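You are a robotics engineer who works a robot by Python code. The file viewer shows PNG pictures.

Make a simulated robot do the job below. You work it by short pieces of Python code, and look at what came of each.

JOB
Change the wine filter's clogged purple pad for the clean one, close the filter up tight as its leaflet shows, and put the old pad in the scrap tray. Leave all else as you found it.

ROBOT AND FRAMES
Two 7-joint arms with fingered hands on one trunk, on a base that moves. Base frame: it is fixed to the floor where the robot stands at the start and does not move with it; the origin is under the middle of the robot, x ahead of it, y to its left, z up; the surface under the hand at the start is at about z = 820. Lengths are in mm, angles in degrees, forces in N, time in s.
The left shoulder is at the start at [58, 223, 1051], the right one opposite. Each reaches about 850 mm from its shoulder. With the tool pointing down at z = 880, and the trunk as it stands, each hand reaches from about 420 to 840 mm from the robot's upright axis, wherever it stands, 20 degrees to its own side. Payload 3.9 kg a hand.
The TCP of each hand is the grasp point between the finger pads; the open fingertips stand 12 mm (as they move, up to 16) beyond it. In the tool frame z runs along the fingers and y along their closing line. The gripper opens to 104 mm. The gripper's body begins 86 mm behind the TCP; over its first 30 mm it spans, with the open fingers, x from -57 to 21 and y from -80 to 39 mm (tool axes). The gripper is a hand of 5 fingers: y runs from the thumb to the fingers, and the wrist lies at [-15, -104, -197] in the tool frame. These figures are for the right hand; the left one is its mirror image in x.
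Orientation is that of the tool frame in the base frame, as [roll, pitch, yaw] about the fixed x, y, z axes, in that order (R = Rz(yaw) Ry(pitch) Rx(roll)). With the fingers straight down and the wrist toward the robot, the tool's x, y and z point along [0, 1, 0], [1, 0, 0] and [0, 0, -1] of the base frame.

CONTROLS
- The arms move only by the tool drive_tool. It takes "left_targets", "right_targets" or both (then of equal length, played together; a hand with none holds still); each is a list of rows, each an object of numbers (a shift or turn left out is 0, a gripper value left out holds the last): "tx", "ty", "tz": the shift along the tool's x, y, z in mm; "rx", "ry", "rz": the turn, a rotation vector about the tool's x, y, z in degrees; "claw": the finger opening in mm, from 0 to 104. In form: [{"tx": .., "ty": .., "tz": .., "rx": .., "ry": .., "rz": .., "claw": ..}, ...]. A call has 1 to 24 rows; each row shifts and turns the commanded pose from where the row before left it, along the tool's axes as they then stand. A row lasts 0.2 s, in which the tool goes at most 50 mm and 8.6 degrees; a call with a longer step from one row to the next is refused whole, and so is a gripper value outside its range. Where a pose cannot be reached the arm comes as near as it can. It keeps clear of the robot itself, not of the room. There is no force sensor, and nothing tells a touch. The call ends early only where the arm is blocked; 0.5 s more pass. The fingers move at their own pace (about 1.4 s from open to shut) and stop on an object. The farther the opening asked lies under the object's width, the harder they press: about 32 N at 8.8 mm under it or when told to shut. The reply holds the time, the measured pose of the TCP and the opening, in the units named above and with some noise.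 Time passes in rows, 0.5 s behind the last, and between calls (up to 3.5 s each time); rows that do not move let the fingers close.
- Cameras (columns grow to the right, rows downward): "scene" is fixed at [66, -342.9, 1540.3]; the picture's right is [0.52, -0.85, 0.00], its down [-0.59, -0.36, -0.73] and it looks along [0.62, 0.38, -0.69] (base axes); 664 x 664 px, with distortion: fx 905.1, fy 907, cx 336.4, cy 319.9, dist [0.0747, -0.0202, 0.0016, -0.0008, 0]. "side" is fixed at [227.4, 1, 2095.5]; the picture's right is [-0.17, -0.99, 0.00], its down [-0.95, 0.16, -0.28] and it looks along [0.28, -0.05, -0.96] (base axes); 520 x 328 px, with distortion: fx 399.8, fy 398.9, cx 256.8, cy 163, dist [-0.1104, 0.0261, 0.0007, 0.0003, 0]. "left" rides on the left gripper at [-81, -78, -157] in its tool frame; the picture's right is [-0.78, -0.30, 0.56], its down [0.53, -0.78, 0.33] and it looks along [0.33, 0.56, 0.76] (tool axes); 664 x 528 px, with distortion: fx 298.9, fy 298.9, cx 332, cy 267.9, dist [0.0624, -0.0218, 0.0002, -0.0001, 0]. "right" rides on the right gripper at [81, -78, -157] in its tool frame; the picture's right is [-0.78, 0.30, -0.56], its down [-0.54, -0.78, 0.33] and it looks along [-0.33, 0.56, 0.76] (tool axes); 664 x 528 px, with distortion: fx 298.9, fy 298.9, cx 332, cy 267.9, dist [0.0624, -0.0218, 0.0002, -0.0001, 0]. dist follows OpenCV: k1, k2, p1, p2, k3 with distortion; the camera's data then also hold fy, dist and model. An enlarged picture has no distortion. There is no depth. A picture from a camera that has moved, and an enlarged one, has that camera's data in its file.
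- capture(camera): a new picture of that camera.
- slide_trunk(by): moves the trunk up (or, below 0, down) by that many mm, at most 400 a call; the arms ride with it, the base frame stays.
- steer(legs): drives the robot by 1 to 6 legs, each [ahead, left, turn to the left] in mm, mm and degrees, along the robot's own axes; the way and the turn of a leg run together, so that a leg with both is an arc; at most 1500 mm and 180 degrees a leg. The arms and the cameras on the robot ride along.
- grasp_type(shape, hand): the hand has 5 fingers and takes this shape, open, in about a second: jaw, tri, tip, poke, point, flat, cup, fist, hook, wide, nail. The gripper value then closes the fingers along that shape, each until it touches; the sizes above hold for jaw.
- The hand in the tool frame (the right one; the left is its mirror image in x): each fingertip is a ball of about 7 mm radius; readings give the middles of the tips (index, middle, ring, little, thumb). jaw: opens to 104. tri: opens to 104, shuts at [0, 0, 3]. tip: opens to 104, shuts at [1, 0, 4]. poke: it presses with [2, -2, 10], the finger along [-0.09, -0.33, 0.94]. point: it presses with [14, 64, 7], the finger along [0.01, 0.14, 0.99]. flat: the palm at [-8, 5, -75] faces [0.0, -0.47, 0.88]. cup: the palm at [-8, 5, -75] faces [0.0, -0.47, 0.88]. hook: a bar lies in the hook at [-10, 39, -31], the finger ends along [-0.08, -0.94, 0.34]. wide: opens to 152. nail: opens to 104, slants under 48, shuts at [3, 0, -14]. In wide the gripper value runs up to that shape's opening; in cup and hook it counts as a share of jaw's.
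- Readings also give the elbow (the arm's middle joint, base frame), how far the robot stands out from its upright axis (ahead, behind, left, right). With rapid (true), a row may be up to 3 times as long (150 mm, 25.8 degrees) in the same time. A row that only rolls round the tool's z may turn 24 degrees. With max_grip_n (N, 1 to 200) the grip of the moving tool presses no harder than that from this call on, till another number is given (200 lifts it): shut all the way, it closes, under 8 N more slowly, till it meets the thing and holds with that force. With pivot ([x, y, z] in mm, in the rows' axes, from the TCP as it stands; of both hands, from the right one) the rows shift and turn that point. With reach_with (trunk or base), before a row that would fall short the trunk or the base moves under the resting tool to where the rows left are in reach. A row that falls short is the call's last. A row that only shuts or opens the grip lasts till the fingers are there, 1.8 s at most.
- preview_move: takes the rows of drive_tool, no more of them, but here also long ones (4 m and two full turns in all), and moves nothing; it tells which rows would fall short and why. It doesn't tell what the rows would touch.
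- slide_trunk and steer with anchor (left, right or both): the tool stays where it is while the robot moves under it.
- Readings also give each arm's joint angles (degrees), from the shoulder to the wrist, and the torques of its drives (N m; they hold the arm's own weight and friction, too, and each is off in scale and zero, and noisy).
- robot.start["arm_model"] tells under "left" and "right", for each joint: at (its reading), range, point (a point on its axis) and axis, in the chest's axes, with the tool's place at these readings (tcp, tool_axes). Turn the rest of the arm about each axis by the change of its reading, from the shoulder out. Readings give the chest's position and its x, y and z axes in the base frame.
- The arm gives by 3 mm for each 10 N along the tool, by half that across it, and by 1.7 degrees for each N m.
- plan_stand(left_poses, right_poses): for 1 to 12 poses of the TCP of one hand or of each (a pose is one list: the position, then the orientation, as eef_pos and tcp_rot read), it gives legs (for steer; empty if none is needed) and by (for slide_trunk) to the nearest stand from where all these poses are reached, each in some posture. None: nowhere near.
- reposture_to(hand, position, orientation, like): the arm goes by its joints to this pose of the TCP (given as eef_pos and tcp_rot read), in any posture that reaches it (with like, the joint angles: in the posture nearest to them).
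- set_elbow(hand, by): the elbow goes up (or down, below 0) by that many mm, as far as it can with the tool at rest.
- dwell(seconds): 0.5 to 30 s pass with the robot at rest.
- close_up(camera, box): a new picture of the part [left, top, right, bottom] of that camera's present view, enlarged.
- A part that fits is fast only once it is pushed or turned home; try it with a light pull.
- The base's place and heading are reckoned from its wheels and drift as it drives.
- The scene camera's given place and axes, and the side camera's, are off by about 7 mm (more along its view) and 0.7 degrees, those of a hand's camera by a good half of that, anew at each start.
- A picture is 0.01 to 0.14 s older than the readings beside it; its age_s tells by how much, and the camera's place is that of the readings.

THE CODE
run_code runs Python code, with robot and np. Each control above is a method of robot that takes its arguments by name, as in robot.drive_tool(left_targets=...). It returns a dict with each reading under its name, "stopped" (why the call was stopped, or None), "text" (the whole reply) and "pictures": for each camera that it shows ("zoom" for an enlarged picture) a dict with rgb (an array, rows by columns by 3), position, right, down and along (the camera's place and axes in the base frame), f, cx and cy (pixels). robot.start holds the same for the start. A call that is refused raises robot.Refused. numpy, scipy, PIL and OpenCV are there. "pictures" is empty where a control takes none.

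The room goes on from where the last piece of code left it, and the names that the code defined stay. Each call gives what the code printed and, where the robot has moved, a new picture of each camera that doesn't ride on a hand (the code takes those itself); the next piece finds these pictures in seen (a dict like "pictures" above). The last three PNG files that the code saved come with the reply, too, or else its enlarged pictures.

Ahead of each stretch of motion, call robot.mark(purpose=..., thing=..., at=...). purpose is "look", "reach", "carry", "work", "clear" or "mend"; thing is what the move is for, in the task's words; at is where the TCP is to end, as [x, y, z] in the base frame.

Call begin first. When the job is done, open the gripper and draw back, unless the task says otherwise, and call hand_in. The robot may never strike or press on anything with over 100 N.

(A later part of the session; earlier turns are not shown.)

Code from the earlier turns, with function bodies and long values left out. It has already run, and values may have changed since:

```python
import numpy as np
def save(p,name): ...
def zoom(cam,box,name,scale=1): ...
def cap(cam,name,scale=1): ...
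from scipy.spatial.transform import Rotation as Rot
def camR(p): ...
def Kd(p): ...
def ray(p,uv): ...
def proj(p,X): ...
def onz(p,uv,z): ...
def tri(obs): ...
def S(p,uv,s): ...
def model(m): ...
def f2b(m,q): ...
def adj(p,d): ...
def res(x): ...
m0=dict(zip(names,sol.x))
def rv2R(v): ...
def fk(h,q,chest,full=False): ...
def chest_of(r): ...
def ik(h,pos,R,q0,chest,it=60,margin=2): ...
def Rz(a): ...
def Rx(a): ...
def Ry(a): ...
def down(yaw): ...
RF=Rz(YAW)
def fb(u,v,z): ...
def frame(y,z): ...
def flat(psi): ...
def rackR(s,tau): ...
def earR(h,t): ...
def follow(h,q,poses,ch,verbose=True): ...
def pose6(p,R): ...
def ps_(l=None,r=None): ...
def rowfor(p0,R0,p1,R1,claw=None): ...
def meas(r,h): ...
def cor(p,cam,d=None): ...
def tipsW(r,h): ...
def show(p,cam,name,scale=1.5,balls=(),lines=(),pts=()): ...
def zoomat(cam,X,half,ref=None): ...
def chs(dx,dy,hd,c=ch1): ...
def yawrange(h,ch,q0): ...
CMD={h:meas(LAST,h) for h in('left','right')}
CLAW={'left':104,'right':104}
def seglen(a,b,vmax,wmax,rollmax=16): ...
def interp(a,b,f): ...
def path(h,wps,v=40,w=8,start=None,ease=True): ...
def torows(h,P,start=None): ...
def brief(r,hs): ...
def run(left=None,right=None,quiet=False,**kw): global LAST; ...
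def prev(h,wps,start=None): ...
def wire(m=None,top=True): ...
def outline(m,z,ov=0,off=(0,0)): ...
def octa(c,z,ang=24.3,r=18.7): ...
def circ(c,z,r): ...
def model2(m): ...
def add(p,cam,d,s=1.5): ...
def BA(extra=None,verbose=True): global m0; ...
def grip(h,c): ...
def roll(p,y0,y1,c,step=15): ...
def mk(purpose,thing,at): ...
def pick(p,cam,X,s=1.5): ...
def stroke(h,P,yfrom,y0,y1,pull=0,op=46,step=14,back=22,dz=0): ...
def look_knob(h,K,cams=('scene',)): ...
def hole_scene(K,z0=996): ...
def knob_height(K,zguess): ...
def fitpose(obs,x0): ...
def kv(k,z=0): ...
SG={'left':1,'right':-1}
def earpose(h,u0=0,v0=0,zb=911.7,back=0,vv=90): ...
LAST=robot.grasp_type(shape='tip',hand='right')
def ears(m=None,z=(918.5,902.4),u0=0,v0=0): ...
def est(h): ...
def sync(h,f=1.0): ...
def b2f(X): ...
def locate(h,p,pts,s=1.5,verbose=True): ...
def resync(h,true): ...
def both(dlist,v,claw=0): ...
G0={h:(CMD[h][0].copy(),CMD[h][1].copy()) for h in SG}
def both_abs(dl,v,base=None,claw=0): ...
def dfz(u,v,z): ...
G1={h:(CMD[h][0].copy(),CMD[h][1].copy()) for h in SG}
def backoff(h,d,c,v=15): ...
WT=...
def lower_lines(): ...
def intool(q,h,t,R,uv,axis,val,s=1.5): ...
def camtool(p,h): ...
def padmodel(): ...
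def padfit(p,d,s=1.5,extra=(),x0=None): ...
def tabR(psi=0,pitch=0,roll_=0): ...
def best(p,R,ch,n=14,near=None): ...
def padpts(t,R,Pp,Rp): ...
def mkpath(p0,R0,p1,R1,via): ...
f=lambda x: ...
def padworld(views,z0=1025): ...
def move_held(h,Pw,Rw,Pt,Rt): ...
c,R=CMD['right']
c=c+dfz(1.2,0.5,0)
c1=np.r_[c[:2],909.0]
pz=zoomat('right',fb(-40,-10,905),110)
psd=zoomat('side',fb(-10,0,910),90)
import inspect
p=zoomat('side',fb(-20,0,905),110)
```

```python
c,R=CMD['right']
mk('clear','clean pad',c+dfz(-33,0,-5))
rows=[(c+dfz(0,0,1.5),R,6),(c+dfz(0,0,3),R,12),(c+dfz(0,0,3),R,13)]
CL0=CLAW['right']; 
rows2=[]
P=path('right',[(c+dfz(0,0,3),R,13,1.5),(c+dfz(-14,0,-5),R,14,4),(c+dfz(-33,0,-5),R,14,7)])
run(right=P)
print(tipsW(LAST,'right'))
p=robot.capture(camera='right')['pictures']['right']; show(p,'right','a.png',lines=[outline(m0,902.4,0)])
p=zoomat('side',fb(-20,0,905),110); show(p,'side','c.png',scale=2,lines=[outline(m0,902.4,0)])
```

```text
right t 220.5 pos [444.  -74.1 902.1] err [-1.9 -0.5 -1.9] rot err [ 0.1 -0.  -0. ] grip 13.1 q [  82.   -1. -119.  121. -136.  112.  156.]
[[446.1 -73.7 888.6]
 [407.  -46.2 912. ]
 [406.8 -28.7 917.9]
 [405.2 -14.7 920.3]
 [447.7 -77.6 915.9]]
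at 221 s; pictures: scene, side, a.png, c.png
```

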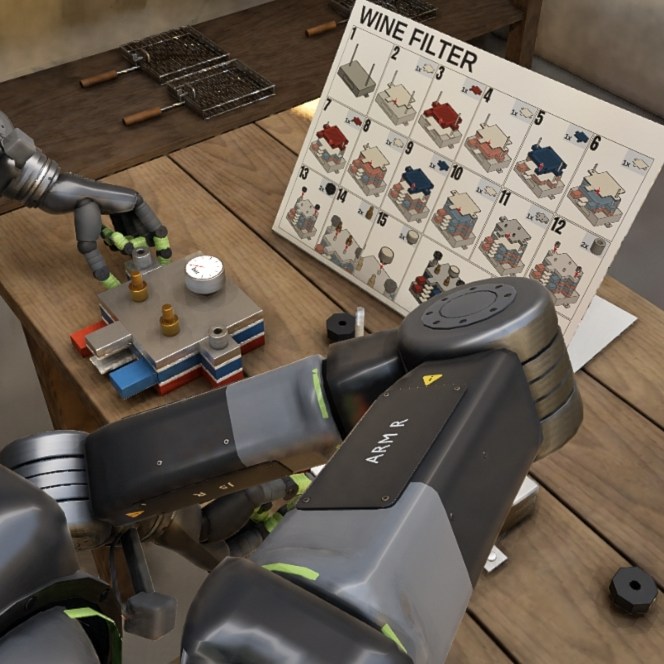

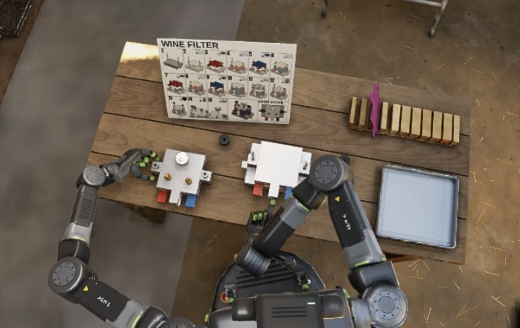

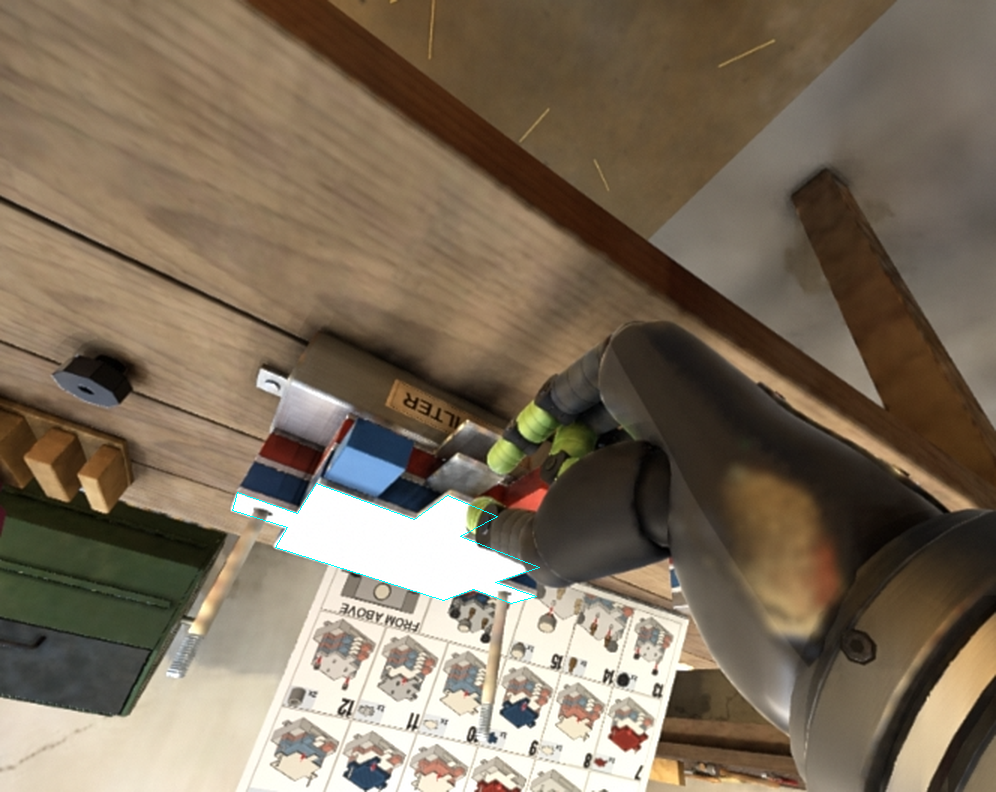

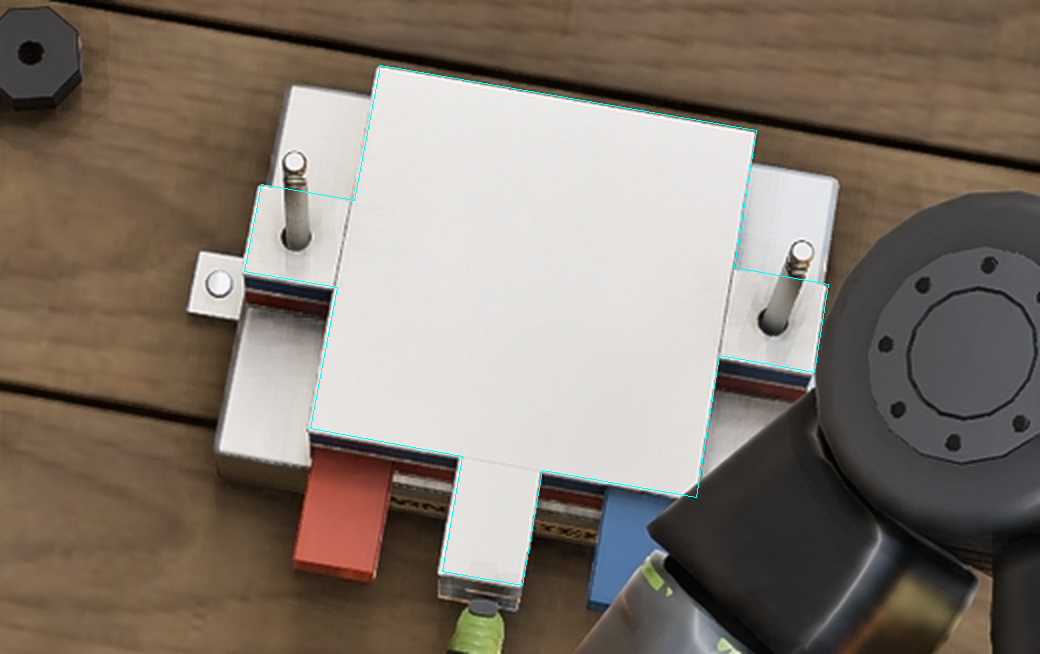

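```python
for w in WT:
    print(b2f(w[0]).round(1), Rot.from_matrix(w[1]@flat(0).T).as_rotvec(degrees=True).round(1) if 'Rot' in globals() else '', w[2:])
print(b2f(G1['right'][0]), b2f(G1['left'][0]), b2f(G0['right'][0]), b2f(G0['left'][0]))
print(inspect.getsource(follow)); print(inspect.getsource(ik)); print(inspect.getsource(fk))
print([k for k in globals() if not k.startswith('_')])
```

```text
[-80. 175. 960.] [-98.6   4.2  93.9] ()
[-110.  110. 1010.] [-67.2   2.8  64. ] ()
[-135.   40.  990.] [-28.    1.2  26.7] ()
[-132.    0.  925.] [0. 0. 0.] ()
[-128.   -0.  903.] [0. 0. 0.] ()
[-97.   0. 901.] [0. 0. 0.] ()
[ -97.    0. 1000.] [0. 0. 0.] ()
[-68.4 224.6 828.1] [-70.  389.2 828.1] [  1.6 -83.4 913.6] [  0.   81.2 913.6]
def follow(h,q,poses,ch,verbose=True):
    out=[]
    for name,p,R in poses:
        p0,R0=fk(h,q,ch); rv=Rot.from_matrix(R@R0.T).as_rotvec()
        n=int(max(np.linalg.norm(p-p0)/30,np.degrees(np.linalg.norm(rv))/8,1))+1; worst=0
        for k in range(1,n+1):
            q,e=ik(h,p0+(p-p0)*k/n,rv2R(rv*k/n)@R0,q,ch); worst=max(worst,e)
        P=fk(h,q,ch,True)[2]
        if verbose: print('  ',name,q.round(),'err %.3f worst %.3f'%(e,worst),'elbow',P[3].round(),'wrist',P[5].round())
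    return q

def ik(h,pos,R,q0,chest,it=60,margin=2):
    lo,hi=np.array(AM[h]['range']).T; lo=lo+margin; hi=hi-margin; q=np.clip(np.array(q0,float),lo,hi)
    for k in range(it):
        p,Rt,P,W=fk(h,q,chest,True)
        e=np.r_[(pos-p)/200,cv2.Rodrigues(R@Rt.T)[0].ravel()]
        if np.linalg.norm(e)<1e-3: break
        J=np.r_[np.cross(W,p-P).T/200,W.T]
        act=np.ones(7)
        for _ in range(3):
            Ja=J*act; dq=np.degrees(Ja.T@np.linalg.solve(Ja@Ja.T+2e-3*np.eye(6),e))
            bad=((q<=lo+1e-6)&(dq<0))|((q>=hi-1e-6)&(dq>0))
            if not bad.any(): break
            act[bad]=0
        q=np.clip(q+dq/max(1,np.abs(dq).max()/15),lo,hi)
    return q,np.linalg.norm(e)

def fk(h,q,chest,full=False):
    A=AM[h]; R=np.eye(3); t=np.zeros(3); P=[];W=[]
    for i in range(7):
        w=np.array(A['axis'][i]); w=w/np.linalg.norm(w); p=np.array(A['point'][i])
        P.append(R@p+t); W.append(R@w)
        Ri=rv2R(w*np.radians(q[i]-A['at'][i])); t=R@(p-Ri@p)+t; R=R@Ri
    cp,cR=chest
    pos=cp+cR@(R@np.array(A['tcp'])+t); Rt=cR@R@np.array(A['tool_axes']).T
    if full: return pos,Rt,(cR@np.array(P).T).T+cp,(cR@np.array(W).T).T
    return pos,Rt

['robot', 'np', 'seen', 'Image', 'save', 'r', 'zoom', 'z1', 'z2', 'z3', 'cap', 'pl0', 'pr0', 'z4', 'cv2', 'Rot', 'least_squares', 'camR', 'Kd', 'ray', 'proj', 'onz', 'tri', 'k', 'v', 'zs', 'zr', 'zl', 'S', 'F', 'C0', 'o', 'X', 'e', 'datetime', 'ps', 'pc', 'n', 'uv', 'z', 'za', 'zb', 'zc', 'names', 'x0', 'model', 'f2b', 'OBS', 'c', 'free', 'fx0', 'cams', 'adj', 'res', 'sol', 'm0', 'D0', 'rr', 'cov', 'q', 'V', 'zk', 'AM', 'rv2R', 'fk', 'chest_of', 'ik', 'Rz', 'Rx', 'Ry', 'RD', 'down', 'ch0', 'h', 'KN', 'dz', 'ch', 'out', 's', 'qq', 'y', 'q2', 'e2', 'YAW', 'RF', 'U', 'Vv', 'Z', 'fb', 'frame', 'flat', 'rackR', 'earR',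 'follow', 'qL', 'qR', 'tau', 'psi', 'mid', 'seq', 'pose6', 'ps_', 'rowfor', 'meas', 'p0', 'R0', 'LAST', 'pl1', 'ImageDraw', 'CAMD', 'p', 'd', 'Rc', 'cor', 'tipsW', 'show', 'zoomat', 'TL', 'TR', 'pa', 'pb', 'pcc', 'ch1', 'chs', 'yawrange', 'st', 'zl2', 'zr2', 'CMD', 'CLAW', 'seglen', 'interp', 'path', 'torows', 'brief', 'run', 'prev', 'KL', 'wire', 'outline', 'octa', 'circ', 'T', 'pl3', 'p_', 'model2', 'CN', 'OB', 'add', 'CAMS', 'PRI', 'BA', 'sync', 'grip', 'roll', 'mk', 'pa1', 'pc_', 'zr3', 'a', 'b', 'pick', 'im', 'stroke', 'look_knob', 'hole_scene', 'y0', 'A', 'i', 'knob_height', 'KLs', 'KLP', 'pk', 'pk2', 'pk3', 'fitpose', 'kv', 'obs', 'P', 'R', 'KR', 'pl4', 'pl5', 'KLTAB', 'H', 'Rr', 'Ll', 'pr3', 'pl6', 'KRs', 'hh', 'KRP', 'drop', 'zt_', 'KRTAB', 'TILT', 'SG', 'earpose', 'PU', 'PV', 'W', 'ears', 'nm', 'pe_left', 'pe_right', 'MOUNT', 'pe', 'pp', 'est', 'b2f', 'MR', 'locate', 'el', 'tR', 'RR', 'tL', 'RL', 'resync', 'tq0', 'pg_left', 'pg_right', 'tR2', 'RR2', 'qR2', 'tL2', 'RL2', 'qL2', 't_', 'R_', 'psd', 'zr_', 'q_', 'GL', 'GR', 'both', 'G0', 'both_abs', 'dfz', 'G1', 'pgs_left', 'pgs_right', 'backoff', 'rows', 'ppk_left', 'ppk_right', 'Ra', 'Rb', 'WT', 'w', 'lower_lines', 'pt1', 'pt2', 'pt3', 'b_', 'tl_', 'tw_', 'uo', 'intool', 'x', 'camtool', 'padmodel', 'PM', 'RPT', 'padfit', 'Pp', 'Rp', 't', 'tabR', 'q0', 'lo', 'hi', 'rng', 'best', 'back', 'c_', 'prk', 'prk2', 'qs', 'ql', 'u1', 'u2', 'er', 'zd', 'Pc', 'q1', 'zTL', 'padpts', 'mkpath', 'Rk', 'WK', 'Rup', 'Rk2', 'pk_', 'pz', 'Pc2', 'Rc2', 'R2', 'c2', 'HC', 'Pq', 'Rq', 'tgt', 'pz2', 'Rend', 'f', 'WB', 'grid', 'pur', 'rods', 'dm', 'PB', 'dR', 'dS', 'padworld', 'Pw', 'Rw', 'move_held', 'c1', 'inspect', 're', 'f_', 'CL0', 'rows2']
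at 221 s; pictures: none, as the robot has not moved
```

```python
Rg=G1['right'][1]; pre=G1['right'][0]+[0,0,0]-45*Rg[:,2]
WR=[(fb(-134,2,930),WT[3][1],20,14),(WT[2][0],WT[2][1],30,36),(WT[1][0],WT[1][1],40,40),(WT[0][0],WT[0][1],44,36),(pre+[0,0,25],Rg,44,26),(pre,Rg,44,12)]
print(b2f(pre))
prev('right',WR)
ch=chest_of(LAST)
follow('right',LAST['right_joints'] if 'right_joints' in LAST else [82,-1,-119,121,-136,112,156],[(str(i),w[0],w[1]) for i,w in enumerate(WR)],ch)
PK=(-69,307)
dzp=818.5-902.4
p=zoomat('side',fb(PK[0],PK[1],870),110); show(p,'side','c.png',scale=2,lines=[outline(m0,954+dzp,0,off=PK),outline(m0,918.5+dzp,50,off=PK)]); pks=p
p=zoomat('scene',fb(PK[0],PK[1],860),120); show(p,'scene','b.png',lines=[outline(m0,954+dzp,0,off=PK),outline(m0,918.5+dzp,50,off=PK)]); pkc=p
p=robot.capture(camera='left')['pictures']['left']; show(p,'left','a.png',lines=[outline(m0,954+dzp,0,off=PK),outline(m0,918.5+dzp,50,off=PK)],balls=tipsW(LAST,'left')[[0,4]]); pkl=p
```

```text
[-68.4 198.2 864.5]
every row is in reach
right fingertips at the last pose, as now bent (base frame): [[583.0, 88.0, 859.0], [553.0, 60.0, 895.0], [544.0, 44.0, 892.0], [538.0, 32.0, 891.0], [556.0, 98.0, 860.0]]
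   0 [  90.   -7. -123.  123. -132.  113.  157.] err 0.000 worst 0.000 elbow [ 441. -186. 1175.] wrist [ 261.   13. 1034.]
   1 [ 104.  -13. -125.  129. -128.  109.  127.] err 0.000 worst 0.000 elbow [ 429. -153. 1254.] wrist [ 247.    2. 1068.]
   2 [ 124.  -13. -133.  130. -137.   82.   78.] err 0.000 worst 0.000 elbow [ 391. -154. 1356.] wrist [ 300.  -23. 1098.]
   3 [ 129.  -19. -145.  115. -145.   51.   41.] err 0.000 worst 0.000 elbow [ 372. -126. 1369.] wrist [ 389.   -9. 1090.]
   4 [ 114.  -15. -145.  102. -146.   48.   12.] err 0.000 worst 0.000 elbow [ 414. -147. 1301.] wrist [ 428.    8. 1040.]
   5 [ 108.  -14. -145.   99. -149.   50.   10.] err 0.000 worst 0.000 elbow [ 424. -152. 1273.] wrist [ 428.    8. 1015.]
at 221 s; pictures: scene, side, c.png, b.png, a.png
```

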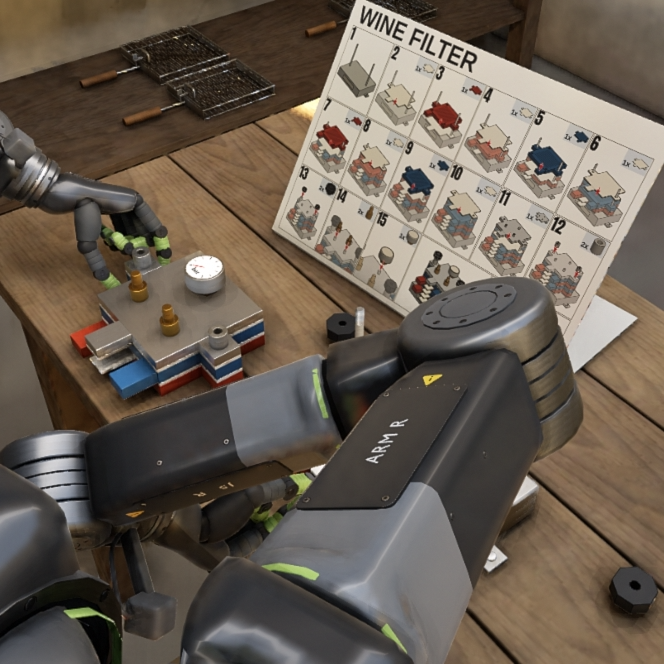

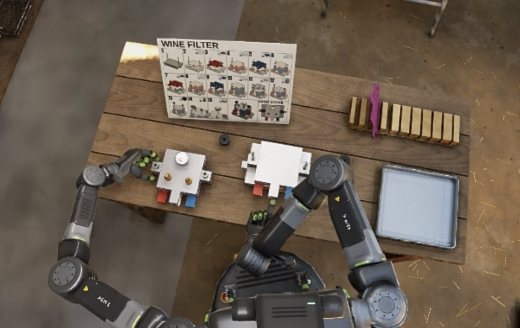

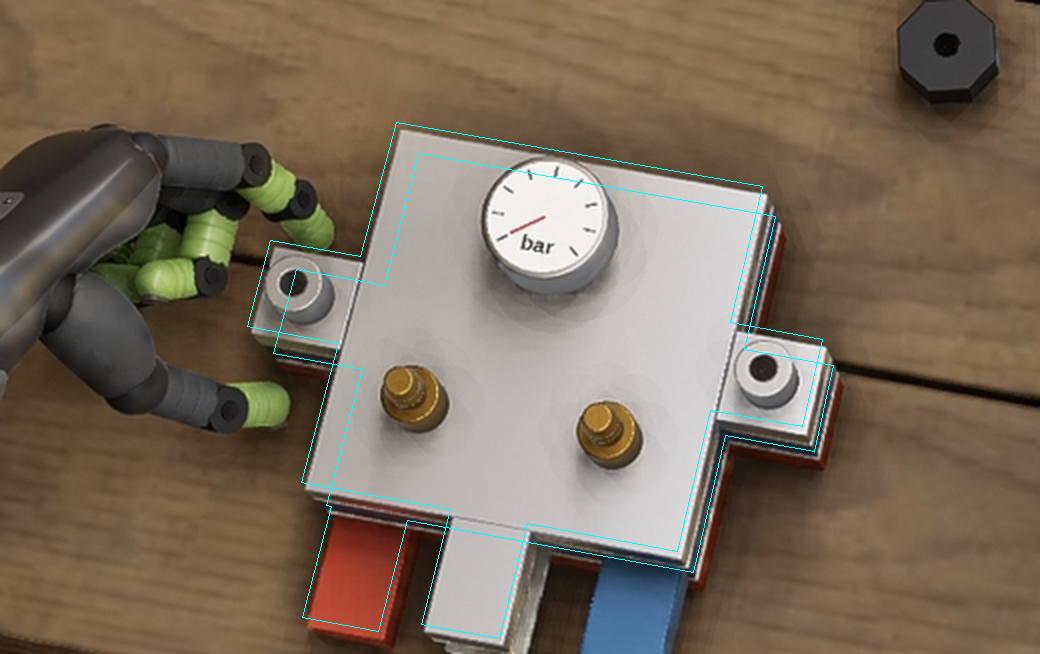

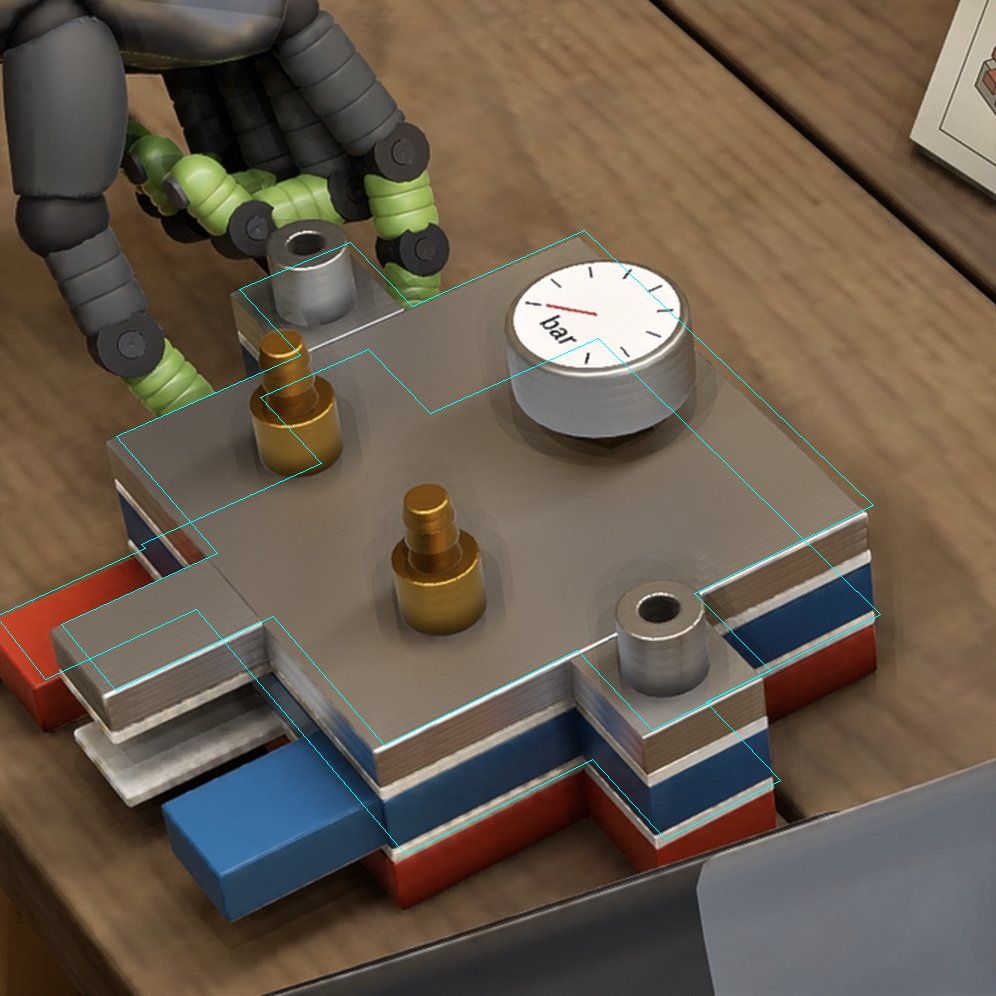

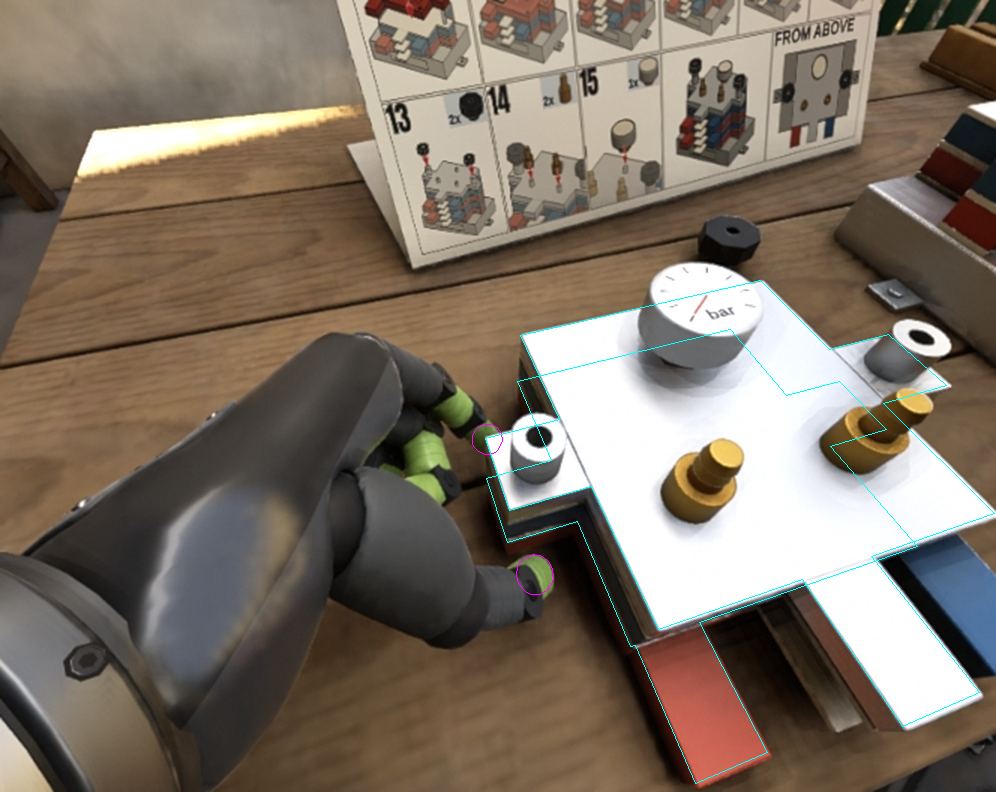

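```python
pz_r=zoomat('scene',fb(PK[0],PK[1]-82,858),48); show(pz_r,'scene','a.png')
pz_l=zoomat('side',fb(PK[0],PK[1],870),105); show(pz_l,'side','b.png',scale=3)
pz_h=zoomat('left',fb(PK[0],PK[1]+82,858),50); show(pz_h,'left','c.png',scale=1.5)
```

```text
at 221 s; pictures: a.png, b.png, c.png
```

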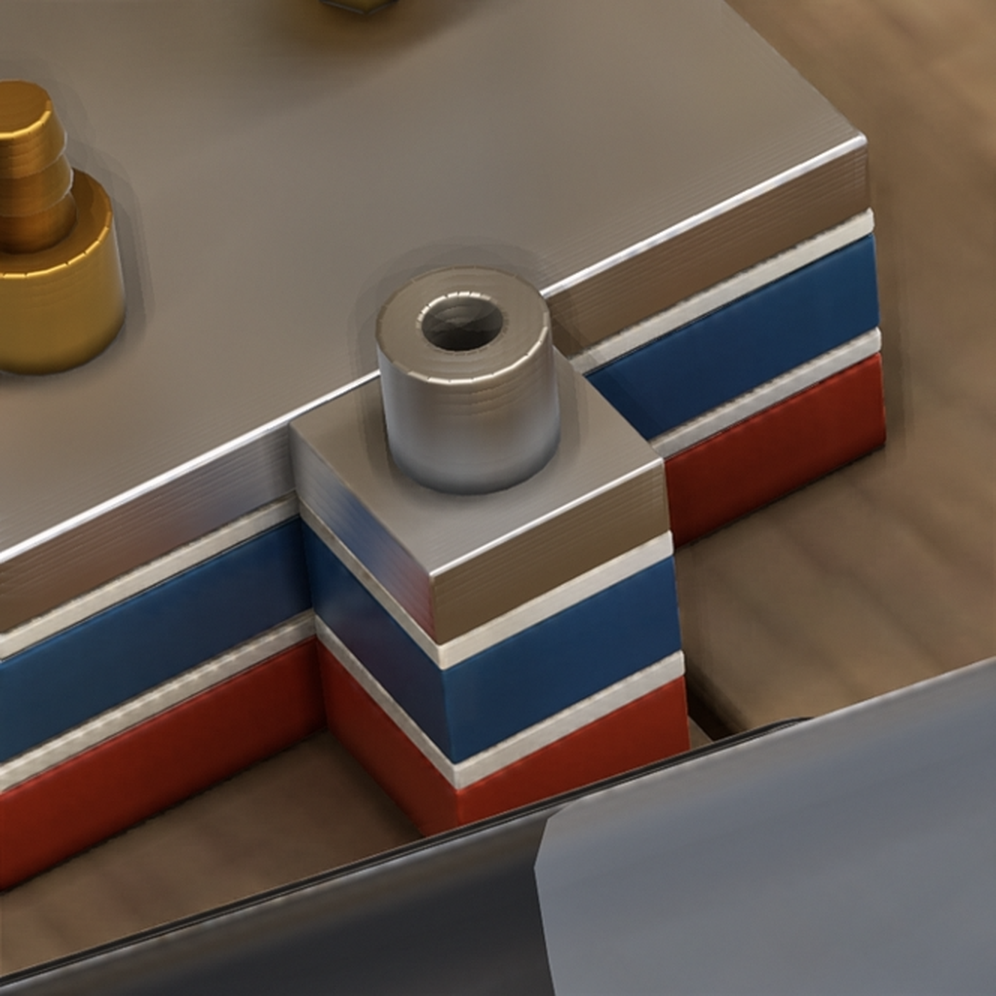

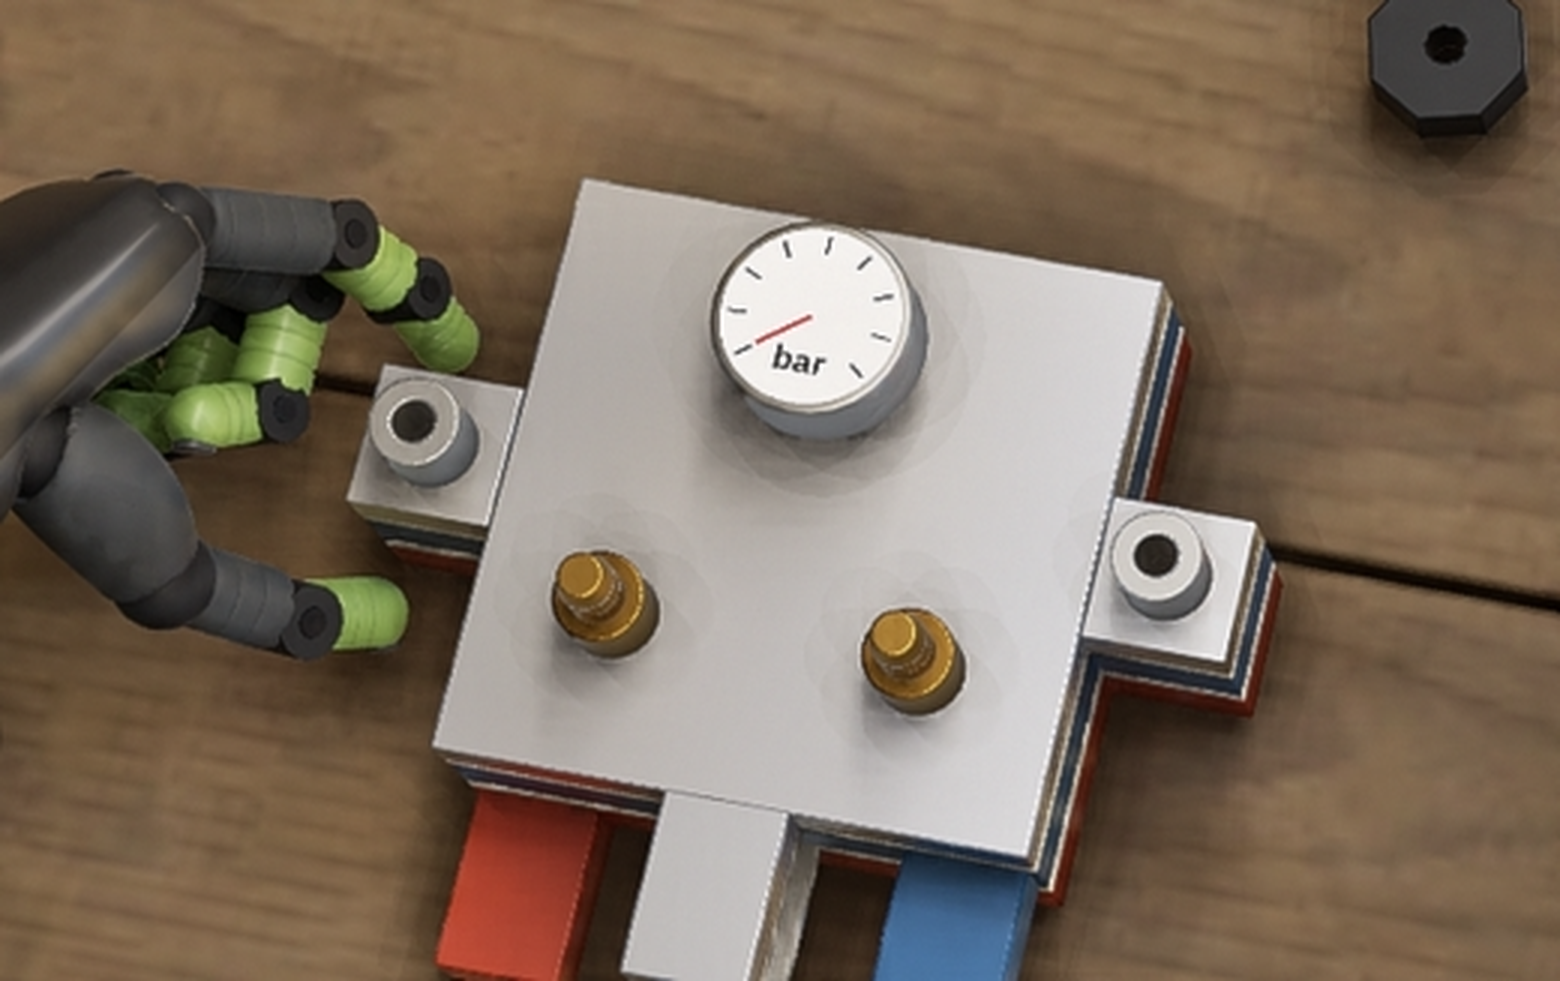

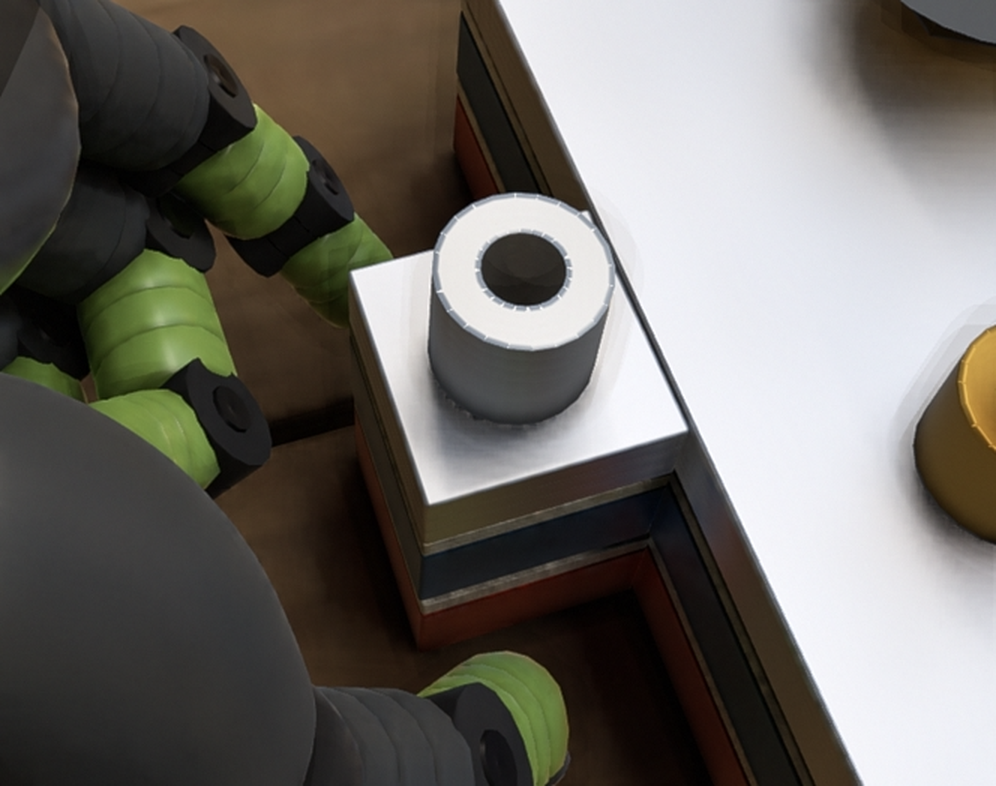

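```python
A_=65.35;E_=15.67;EL_=97.4
qs_=cor(pz_l,'side'); qc_=cor(pz_r,'scene'); qc2_=cor(pkc,'scene')
def O(q,uv,s,M): return (q,np.array(S(q,uv,s)[1]),M)
obs=[O(qs_,(584,179),3,(A_,A_,0)),O(qs_,(1162,281),3,(A_,-A_,0)),O(qs_,(1028,858),3,(-A_,-A_,0)),O(qs_,(432,747),3,(-A_,A_,0)),
 O(qs_,(385,364),3,(E_,EL_,0)),O(qs_,(346,499),3,(-E_,EL_,0)),O(qs_,(1256,521),3,(E_,-EL_,0)),O(qs_,(1225,661),3,(-E_,-EL_,0)),
 O(qc_,(865,138),1.5,(A_,-A_,0)),O(qc_,(433,573),1.5,(-E_,-EL_,0)),O(qc_,(664,458),1.5,(E_,-EL_,0)),O(qc_,(290,423),1.5,(-E_,-A_,0)),
 O(qc2_,(108,441),1.5,(-A_,A_,0)),O(qc2_,(581,238),1.5,(A_,A_,0)),O(qc2_,(378,751),1.5,(-A_,-A_,0))]
x0_=np.r_[fb(-70,307,869),0,0,np.radians(-20.4)]
Pk,Rk_,rms=fitpose(obs,x0_); print(b2f(Pk),Rot.from_matrix(RF.T@Rk_).as_rotvec(degrees=True),rms)
zt_=Pk[2]
for nm,oo in (('spR',[S(qs_,(1157,555),3),S(qc_,(463,321),1.5)]),('spL',[S(qs_,(414,421),3),S(qc2_,(307,243),1.5)])):
    X,er=tri(oo); print(nm,(Rk_.T@(X-Pk)).round(2),er, (Rk_.T@(onz(*oo[0],zt_+19)-Pk)).round(2))
# layer corners on the right ear (scene)
for nm,uv,dz_ in(('pad',(444,648),-16),('blue',(446,669),-19.6),('pad',(457,767),-35.5),('red',(458,790),-39)):
    X=onz(*S(qc_,uv,1.5),zt_+dz_); print(nm,(Rk_.T@(X-Pk)).round(2))
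X=onz(*S(qs_,(1253,716),3),zt_-51.6);print('red bottom',(Rk_.T@(X-Pk)).round(2))
X=onz(*S(qs_,(1063,906),3),zt_-51.6);print('red bottom',(Rk_.T@(X-Pk)).round(2))
X=onz(*S(qc2_,(405,907),1.5),zt_-51.6);print('red bottom',(Rk_.T@(X-Pk)).round(2))
X=onz(*S(qc_,(886,446),1.5),zt_-51.6);print('red bottom',(Rk_.T@(X-Pk)).round(2))
PK0=(Pk.copy(),Rk_.copy())
W_=lambda M:Pk+Rk_@np.array(M,float)
tL,RL,qL2=locate('left',pkl,[((521,336),W_((A_,A_,0))),((762,282),W_((A_,-A_,0))),((659,630),W_((-A_,A_,0))),((509,510),W_((-E_,EL_,0))),((486,437),W_((E_,EL_,0))),((948,385),W_((-E_,-EL_,0))),((904,727),W_((-105.2,13.5,0))),((981,693),W_((-105.2,-13.5,0)))])
print(b2f(tL))
```

```text
[-71.8 305.1 870.8] [-0.1  0.2 -0.2] 0.8544300975206974
spR [  0.2 -81.7  19.1] [0.3, 0.3] [  0.5 -81.7  18.8]
spL [-0.2 81.4 19.6] [0.3, 0.3] [ 0.1 81.5 19.2]
pad [-13.7 -93.7 -16.2]
blue [-13.7 -93.6 -19.8]
pad [-14.1 -94.1 -35.7]
red [-14.4 -94.3 -39.2]
red bottom [-15.1 -97.6 -51.8]
red bottom [-64.9 -65.6 -51.9]
red bottom [-65.  -64.1 -51.9]
red bottom [ 64.8 -65.6 -51.5]
left shift [-3.09, -0.55, 0.32, -0.09, -0.01, -0.02] rms 0.26 tcp [636.2 282.1 848.6] reading [638.9, 282.8, 848.6] cmd [640.2 283.  847.4]
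[-73.4 399.9 848.6]
at 221 s; pictures: none, as the robot has not moved
```

```python
uP,vP,_=b2f(PK0[0]); zbP=PK0[0][2]-51.6+9.2
EP={h:earpose(h,uP,vP,zbP,0,80.5) for h in SG}
print({h:b2f(EP[h][0]) for h in SG})
Rg=EP['right'][1]; pre=EP['right'][0]-32*Rg[:,2]+dfz(1.5,0,-1.5)
WR=[(fb(-134,2,930),WT[3][1],20,14),(WT[2][0],WT[2][1],30,36),(WT[1][0],WT[1][1],40,40),(WT[0][0],WT[0][1],46,36),(pre+dfz(0,-8,25),Rg,46,26),(pre,Rg,46,12)]
mk('reach','upper plate pack, right ear',EP['right'][0])
run(right=path('right',WR))
pgr=robot.capture(camera='right')['pictures']['right']
def packlines(P,R): 
    L=[]
    for z,ov in((0,0),(-35.5,50)):
        o=outline(m0,0,ov); o=np.array([b2f(x) for x in o]); o[:,2]=z; L.append(P+o@R.T)
    return L
show(pgr,'right','a.png',lines=packlines(*PK0),balls=tipsW(LAST,'right')[[0,4]])
p=zoomat('side',PK0[0],130); show(p,'side','c.png',scale=2,lines=packlines(*PK0),balls=list(tipsW(LAST,'right')[[0,4]])+list(tipsW(LAST,'left')[[0,4]]))
```

```text
{'left': array([-71.8, 387.3, 830.8]), 'right': array([-71.8, 222.8, 830.8])}
right t 226.9 pos [569.4  98.5 853.1] err [-1.5  1.1 -2.1] rot err [-0.   0.2 -0.3] grip 44.3 q [  90.    1. -124.   98. -155.   63.  -16.]
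at 227 s; pictures: scene, side, a.png, c.png
```

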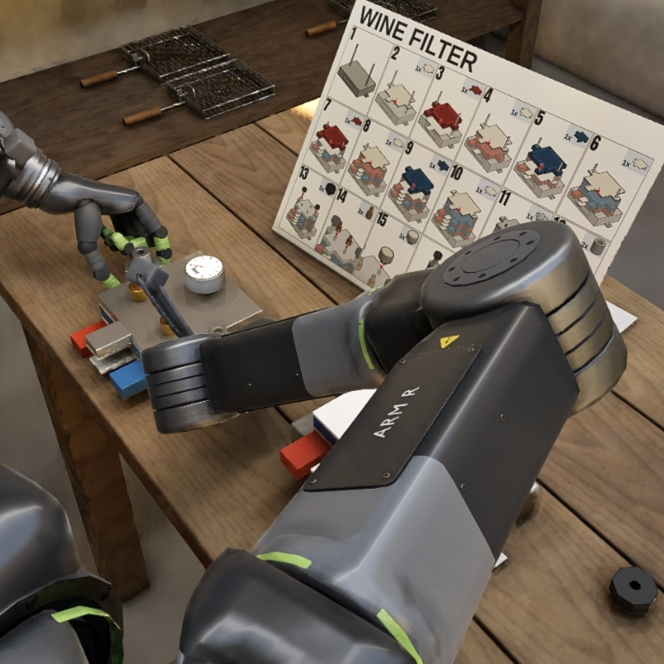

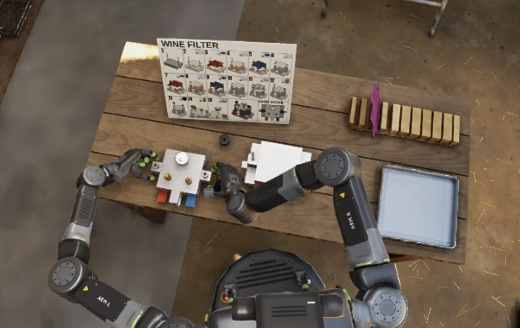

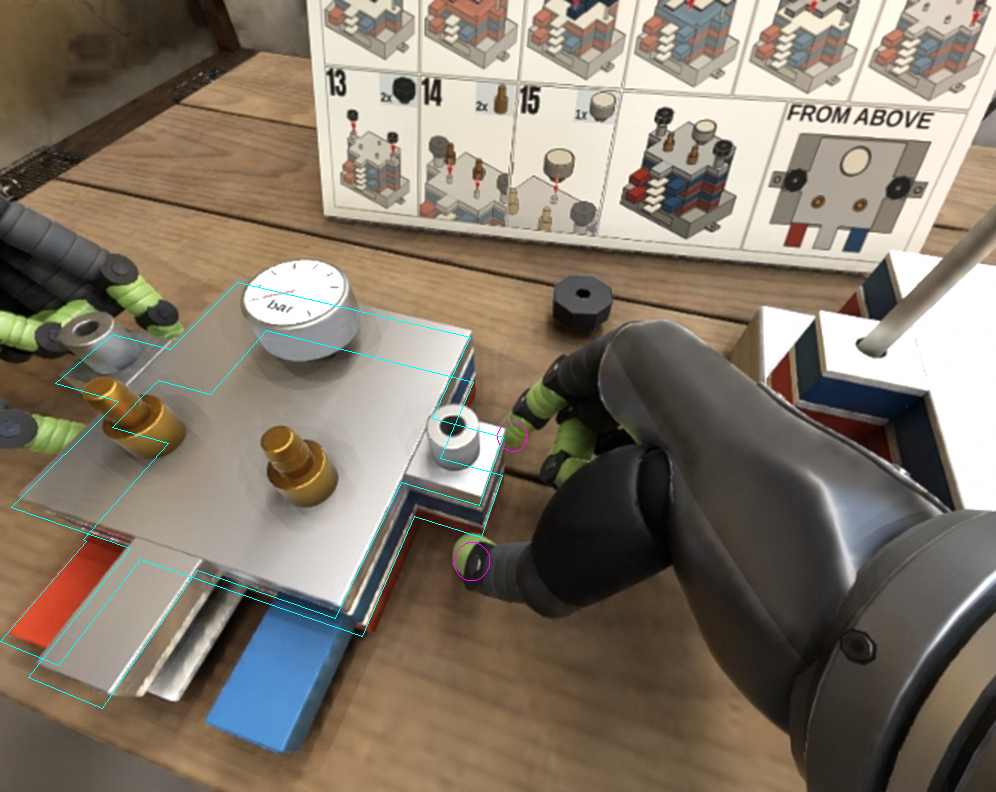

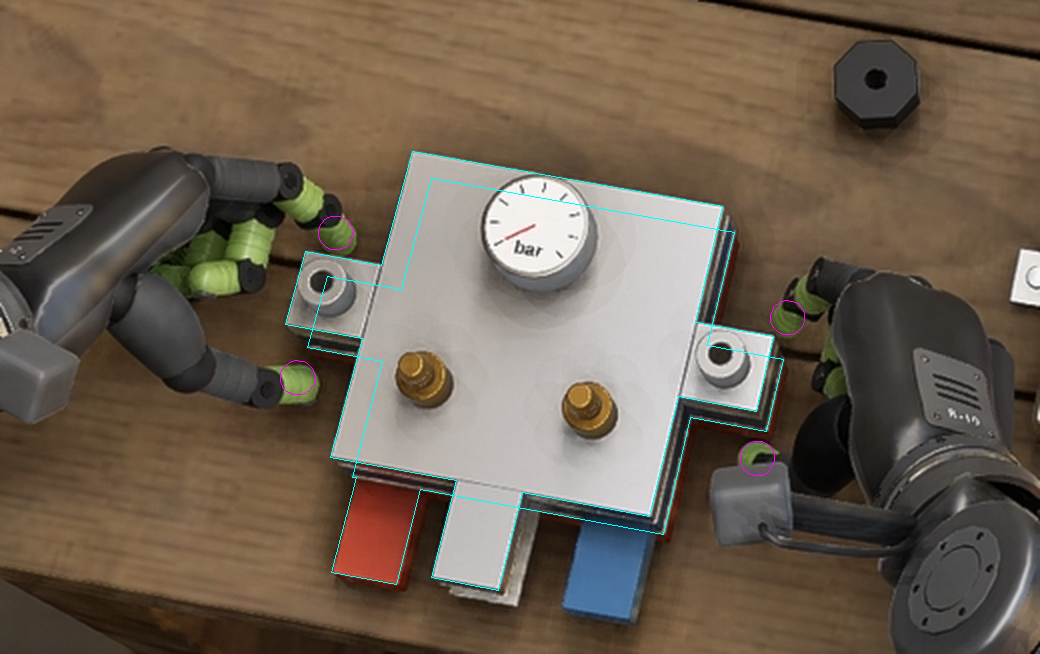

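```python
p=zoomat('right',W_((0,-80,-10)),62); show(p,'right','b.png'); pgr2=p
tR,RR,qR2=locate('right',pgr,[((471,331),W_((A_,-A_,0))),((338,606),W_((-A_,-A_,0))),((403,481),W_((-E_,-A_,0))),((479,496),W_((-E_,-EL_,0))),((501,428),W_((E_,-EL_,0))),((21,498),W_((-A_,A_,0))),((41,665),W_((-105.2,13.5,0))),((110,692),W_((-105.2,-13.5,0))),((453,427),W_((0.2,-81.7,19.1))),((87,327),W_((-0.2,81.4,19.4)))])
print(b2f(tR), Rot.from_matrix(RR@CMD['right'][1].T).as_rotvec(degrees=True))
show(qR2,'right','a.png',lines=packlines(*PK0))
```

```text
right shift [-2.54, -0.09, 0.97, 0.09, 0.4, 0.08] rms 0.93 tcp [567.3  99.6 854.3] reading [569.4, 98.5, 853.1] cmd [570.9  97.4 855.2]
[-74.4 204.8 854.3] [ 0.1  0.6 -0.2]
at 227 s; pictures: b.png, a.png
```

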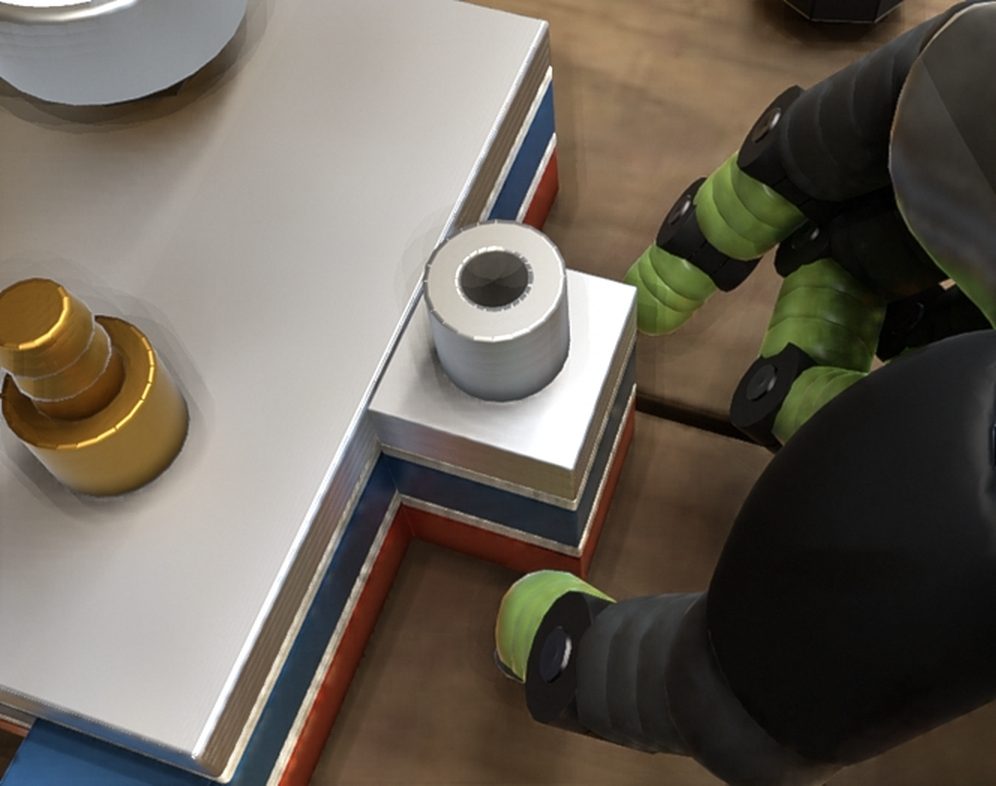

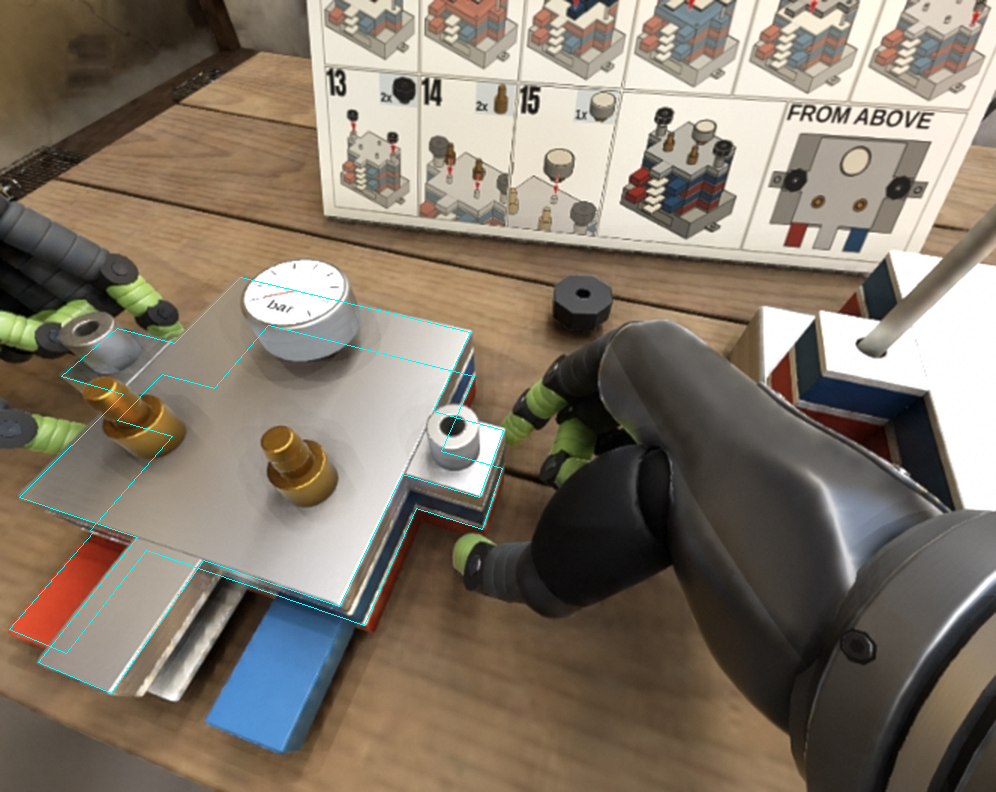

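```python
tR,RR,_=locate('right',pgr2,[((547,21),W_((A_,-A_,0))),((368,408),W_((-E_,-A_,0))),((574,469),W_((-E_,-EL_,0))),((637,286),W_((E_,-EL_,0))),((496,278),W_((0.2,-81.7,19.1))),((198,762),W_((-A_,-A_,0))),((585,574),W_((-E_,-EL_,-51.6)))][:6])
print(b2f(tR))
p=robot.capture(camera='left')['pictures']['left']
tL2,RL,_=locate('left',p,[((521,336),W_((A_,A_,0))),((762,282),W_((A_,-A_,0))),((659,630),W_((-A_,A_,0))),((509,510),W_((-E_,EL_,0))),((486,437),W_((E_,EL_,0))),((948,385),W_((-E_,-EL_,0))),((904,727),W_((-105.2,13.5,0))),((981,693),W_((-105.2,-13.5,0)))])
print(b2f(tL2)); show(p,'left','a.png')
```

```text
right shift [-2.83, 1.16, -1.59, 0.04, 0.07, -0.09] rms 0.26 tcp [568.  100.4 852.2] reading [569.4, 98.5, 853.1] cmd [570.9  97.4 855.2]
[-74.  205.8 852.2]
left shift [-3.18, -0.65, 0.52, -0.09, -0.01, -0.02] rms 0.26 tcp [636.2 282.1 848.6] reading [639.1, 283.0, 848.4] cmd [640.2 283.  847.4]
[-73.4 399.9 848.6]
at 227 s; pictures: a.png
```

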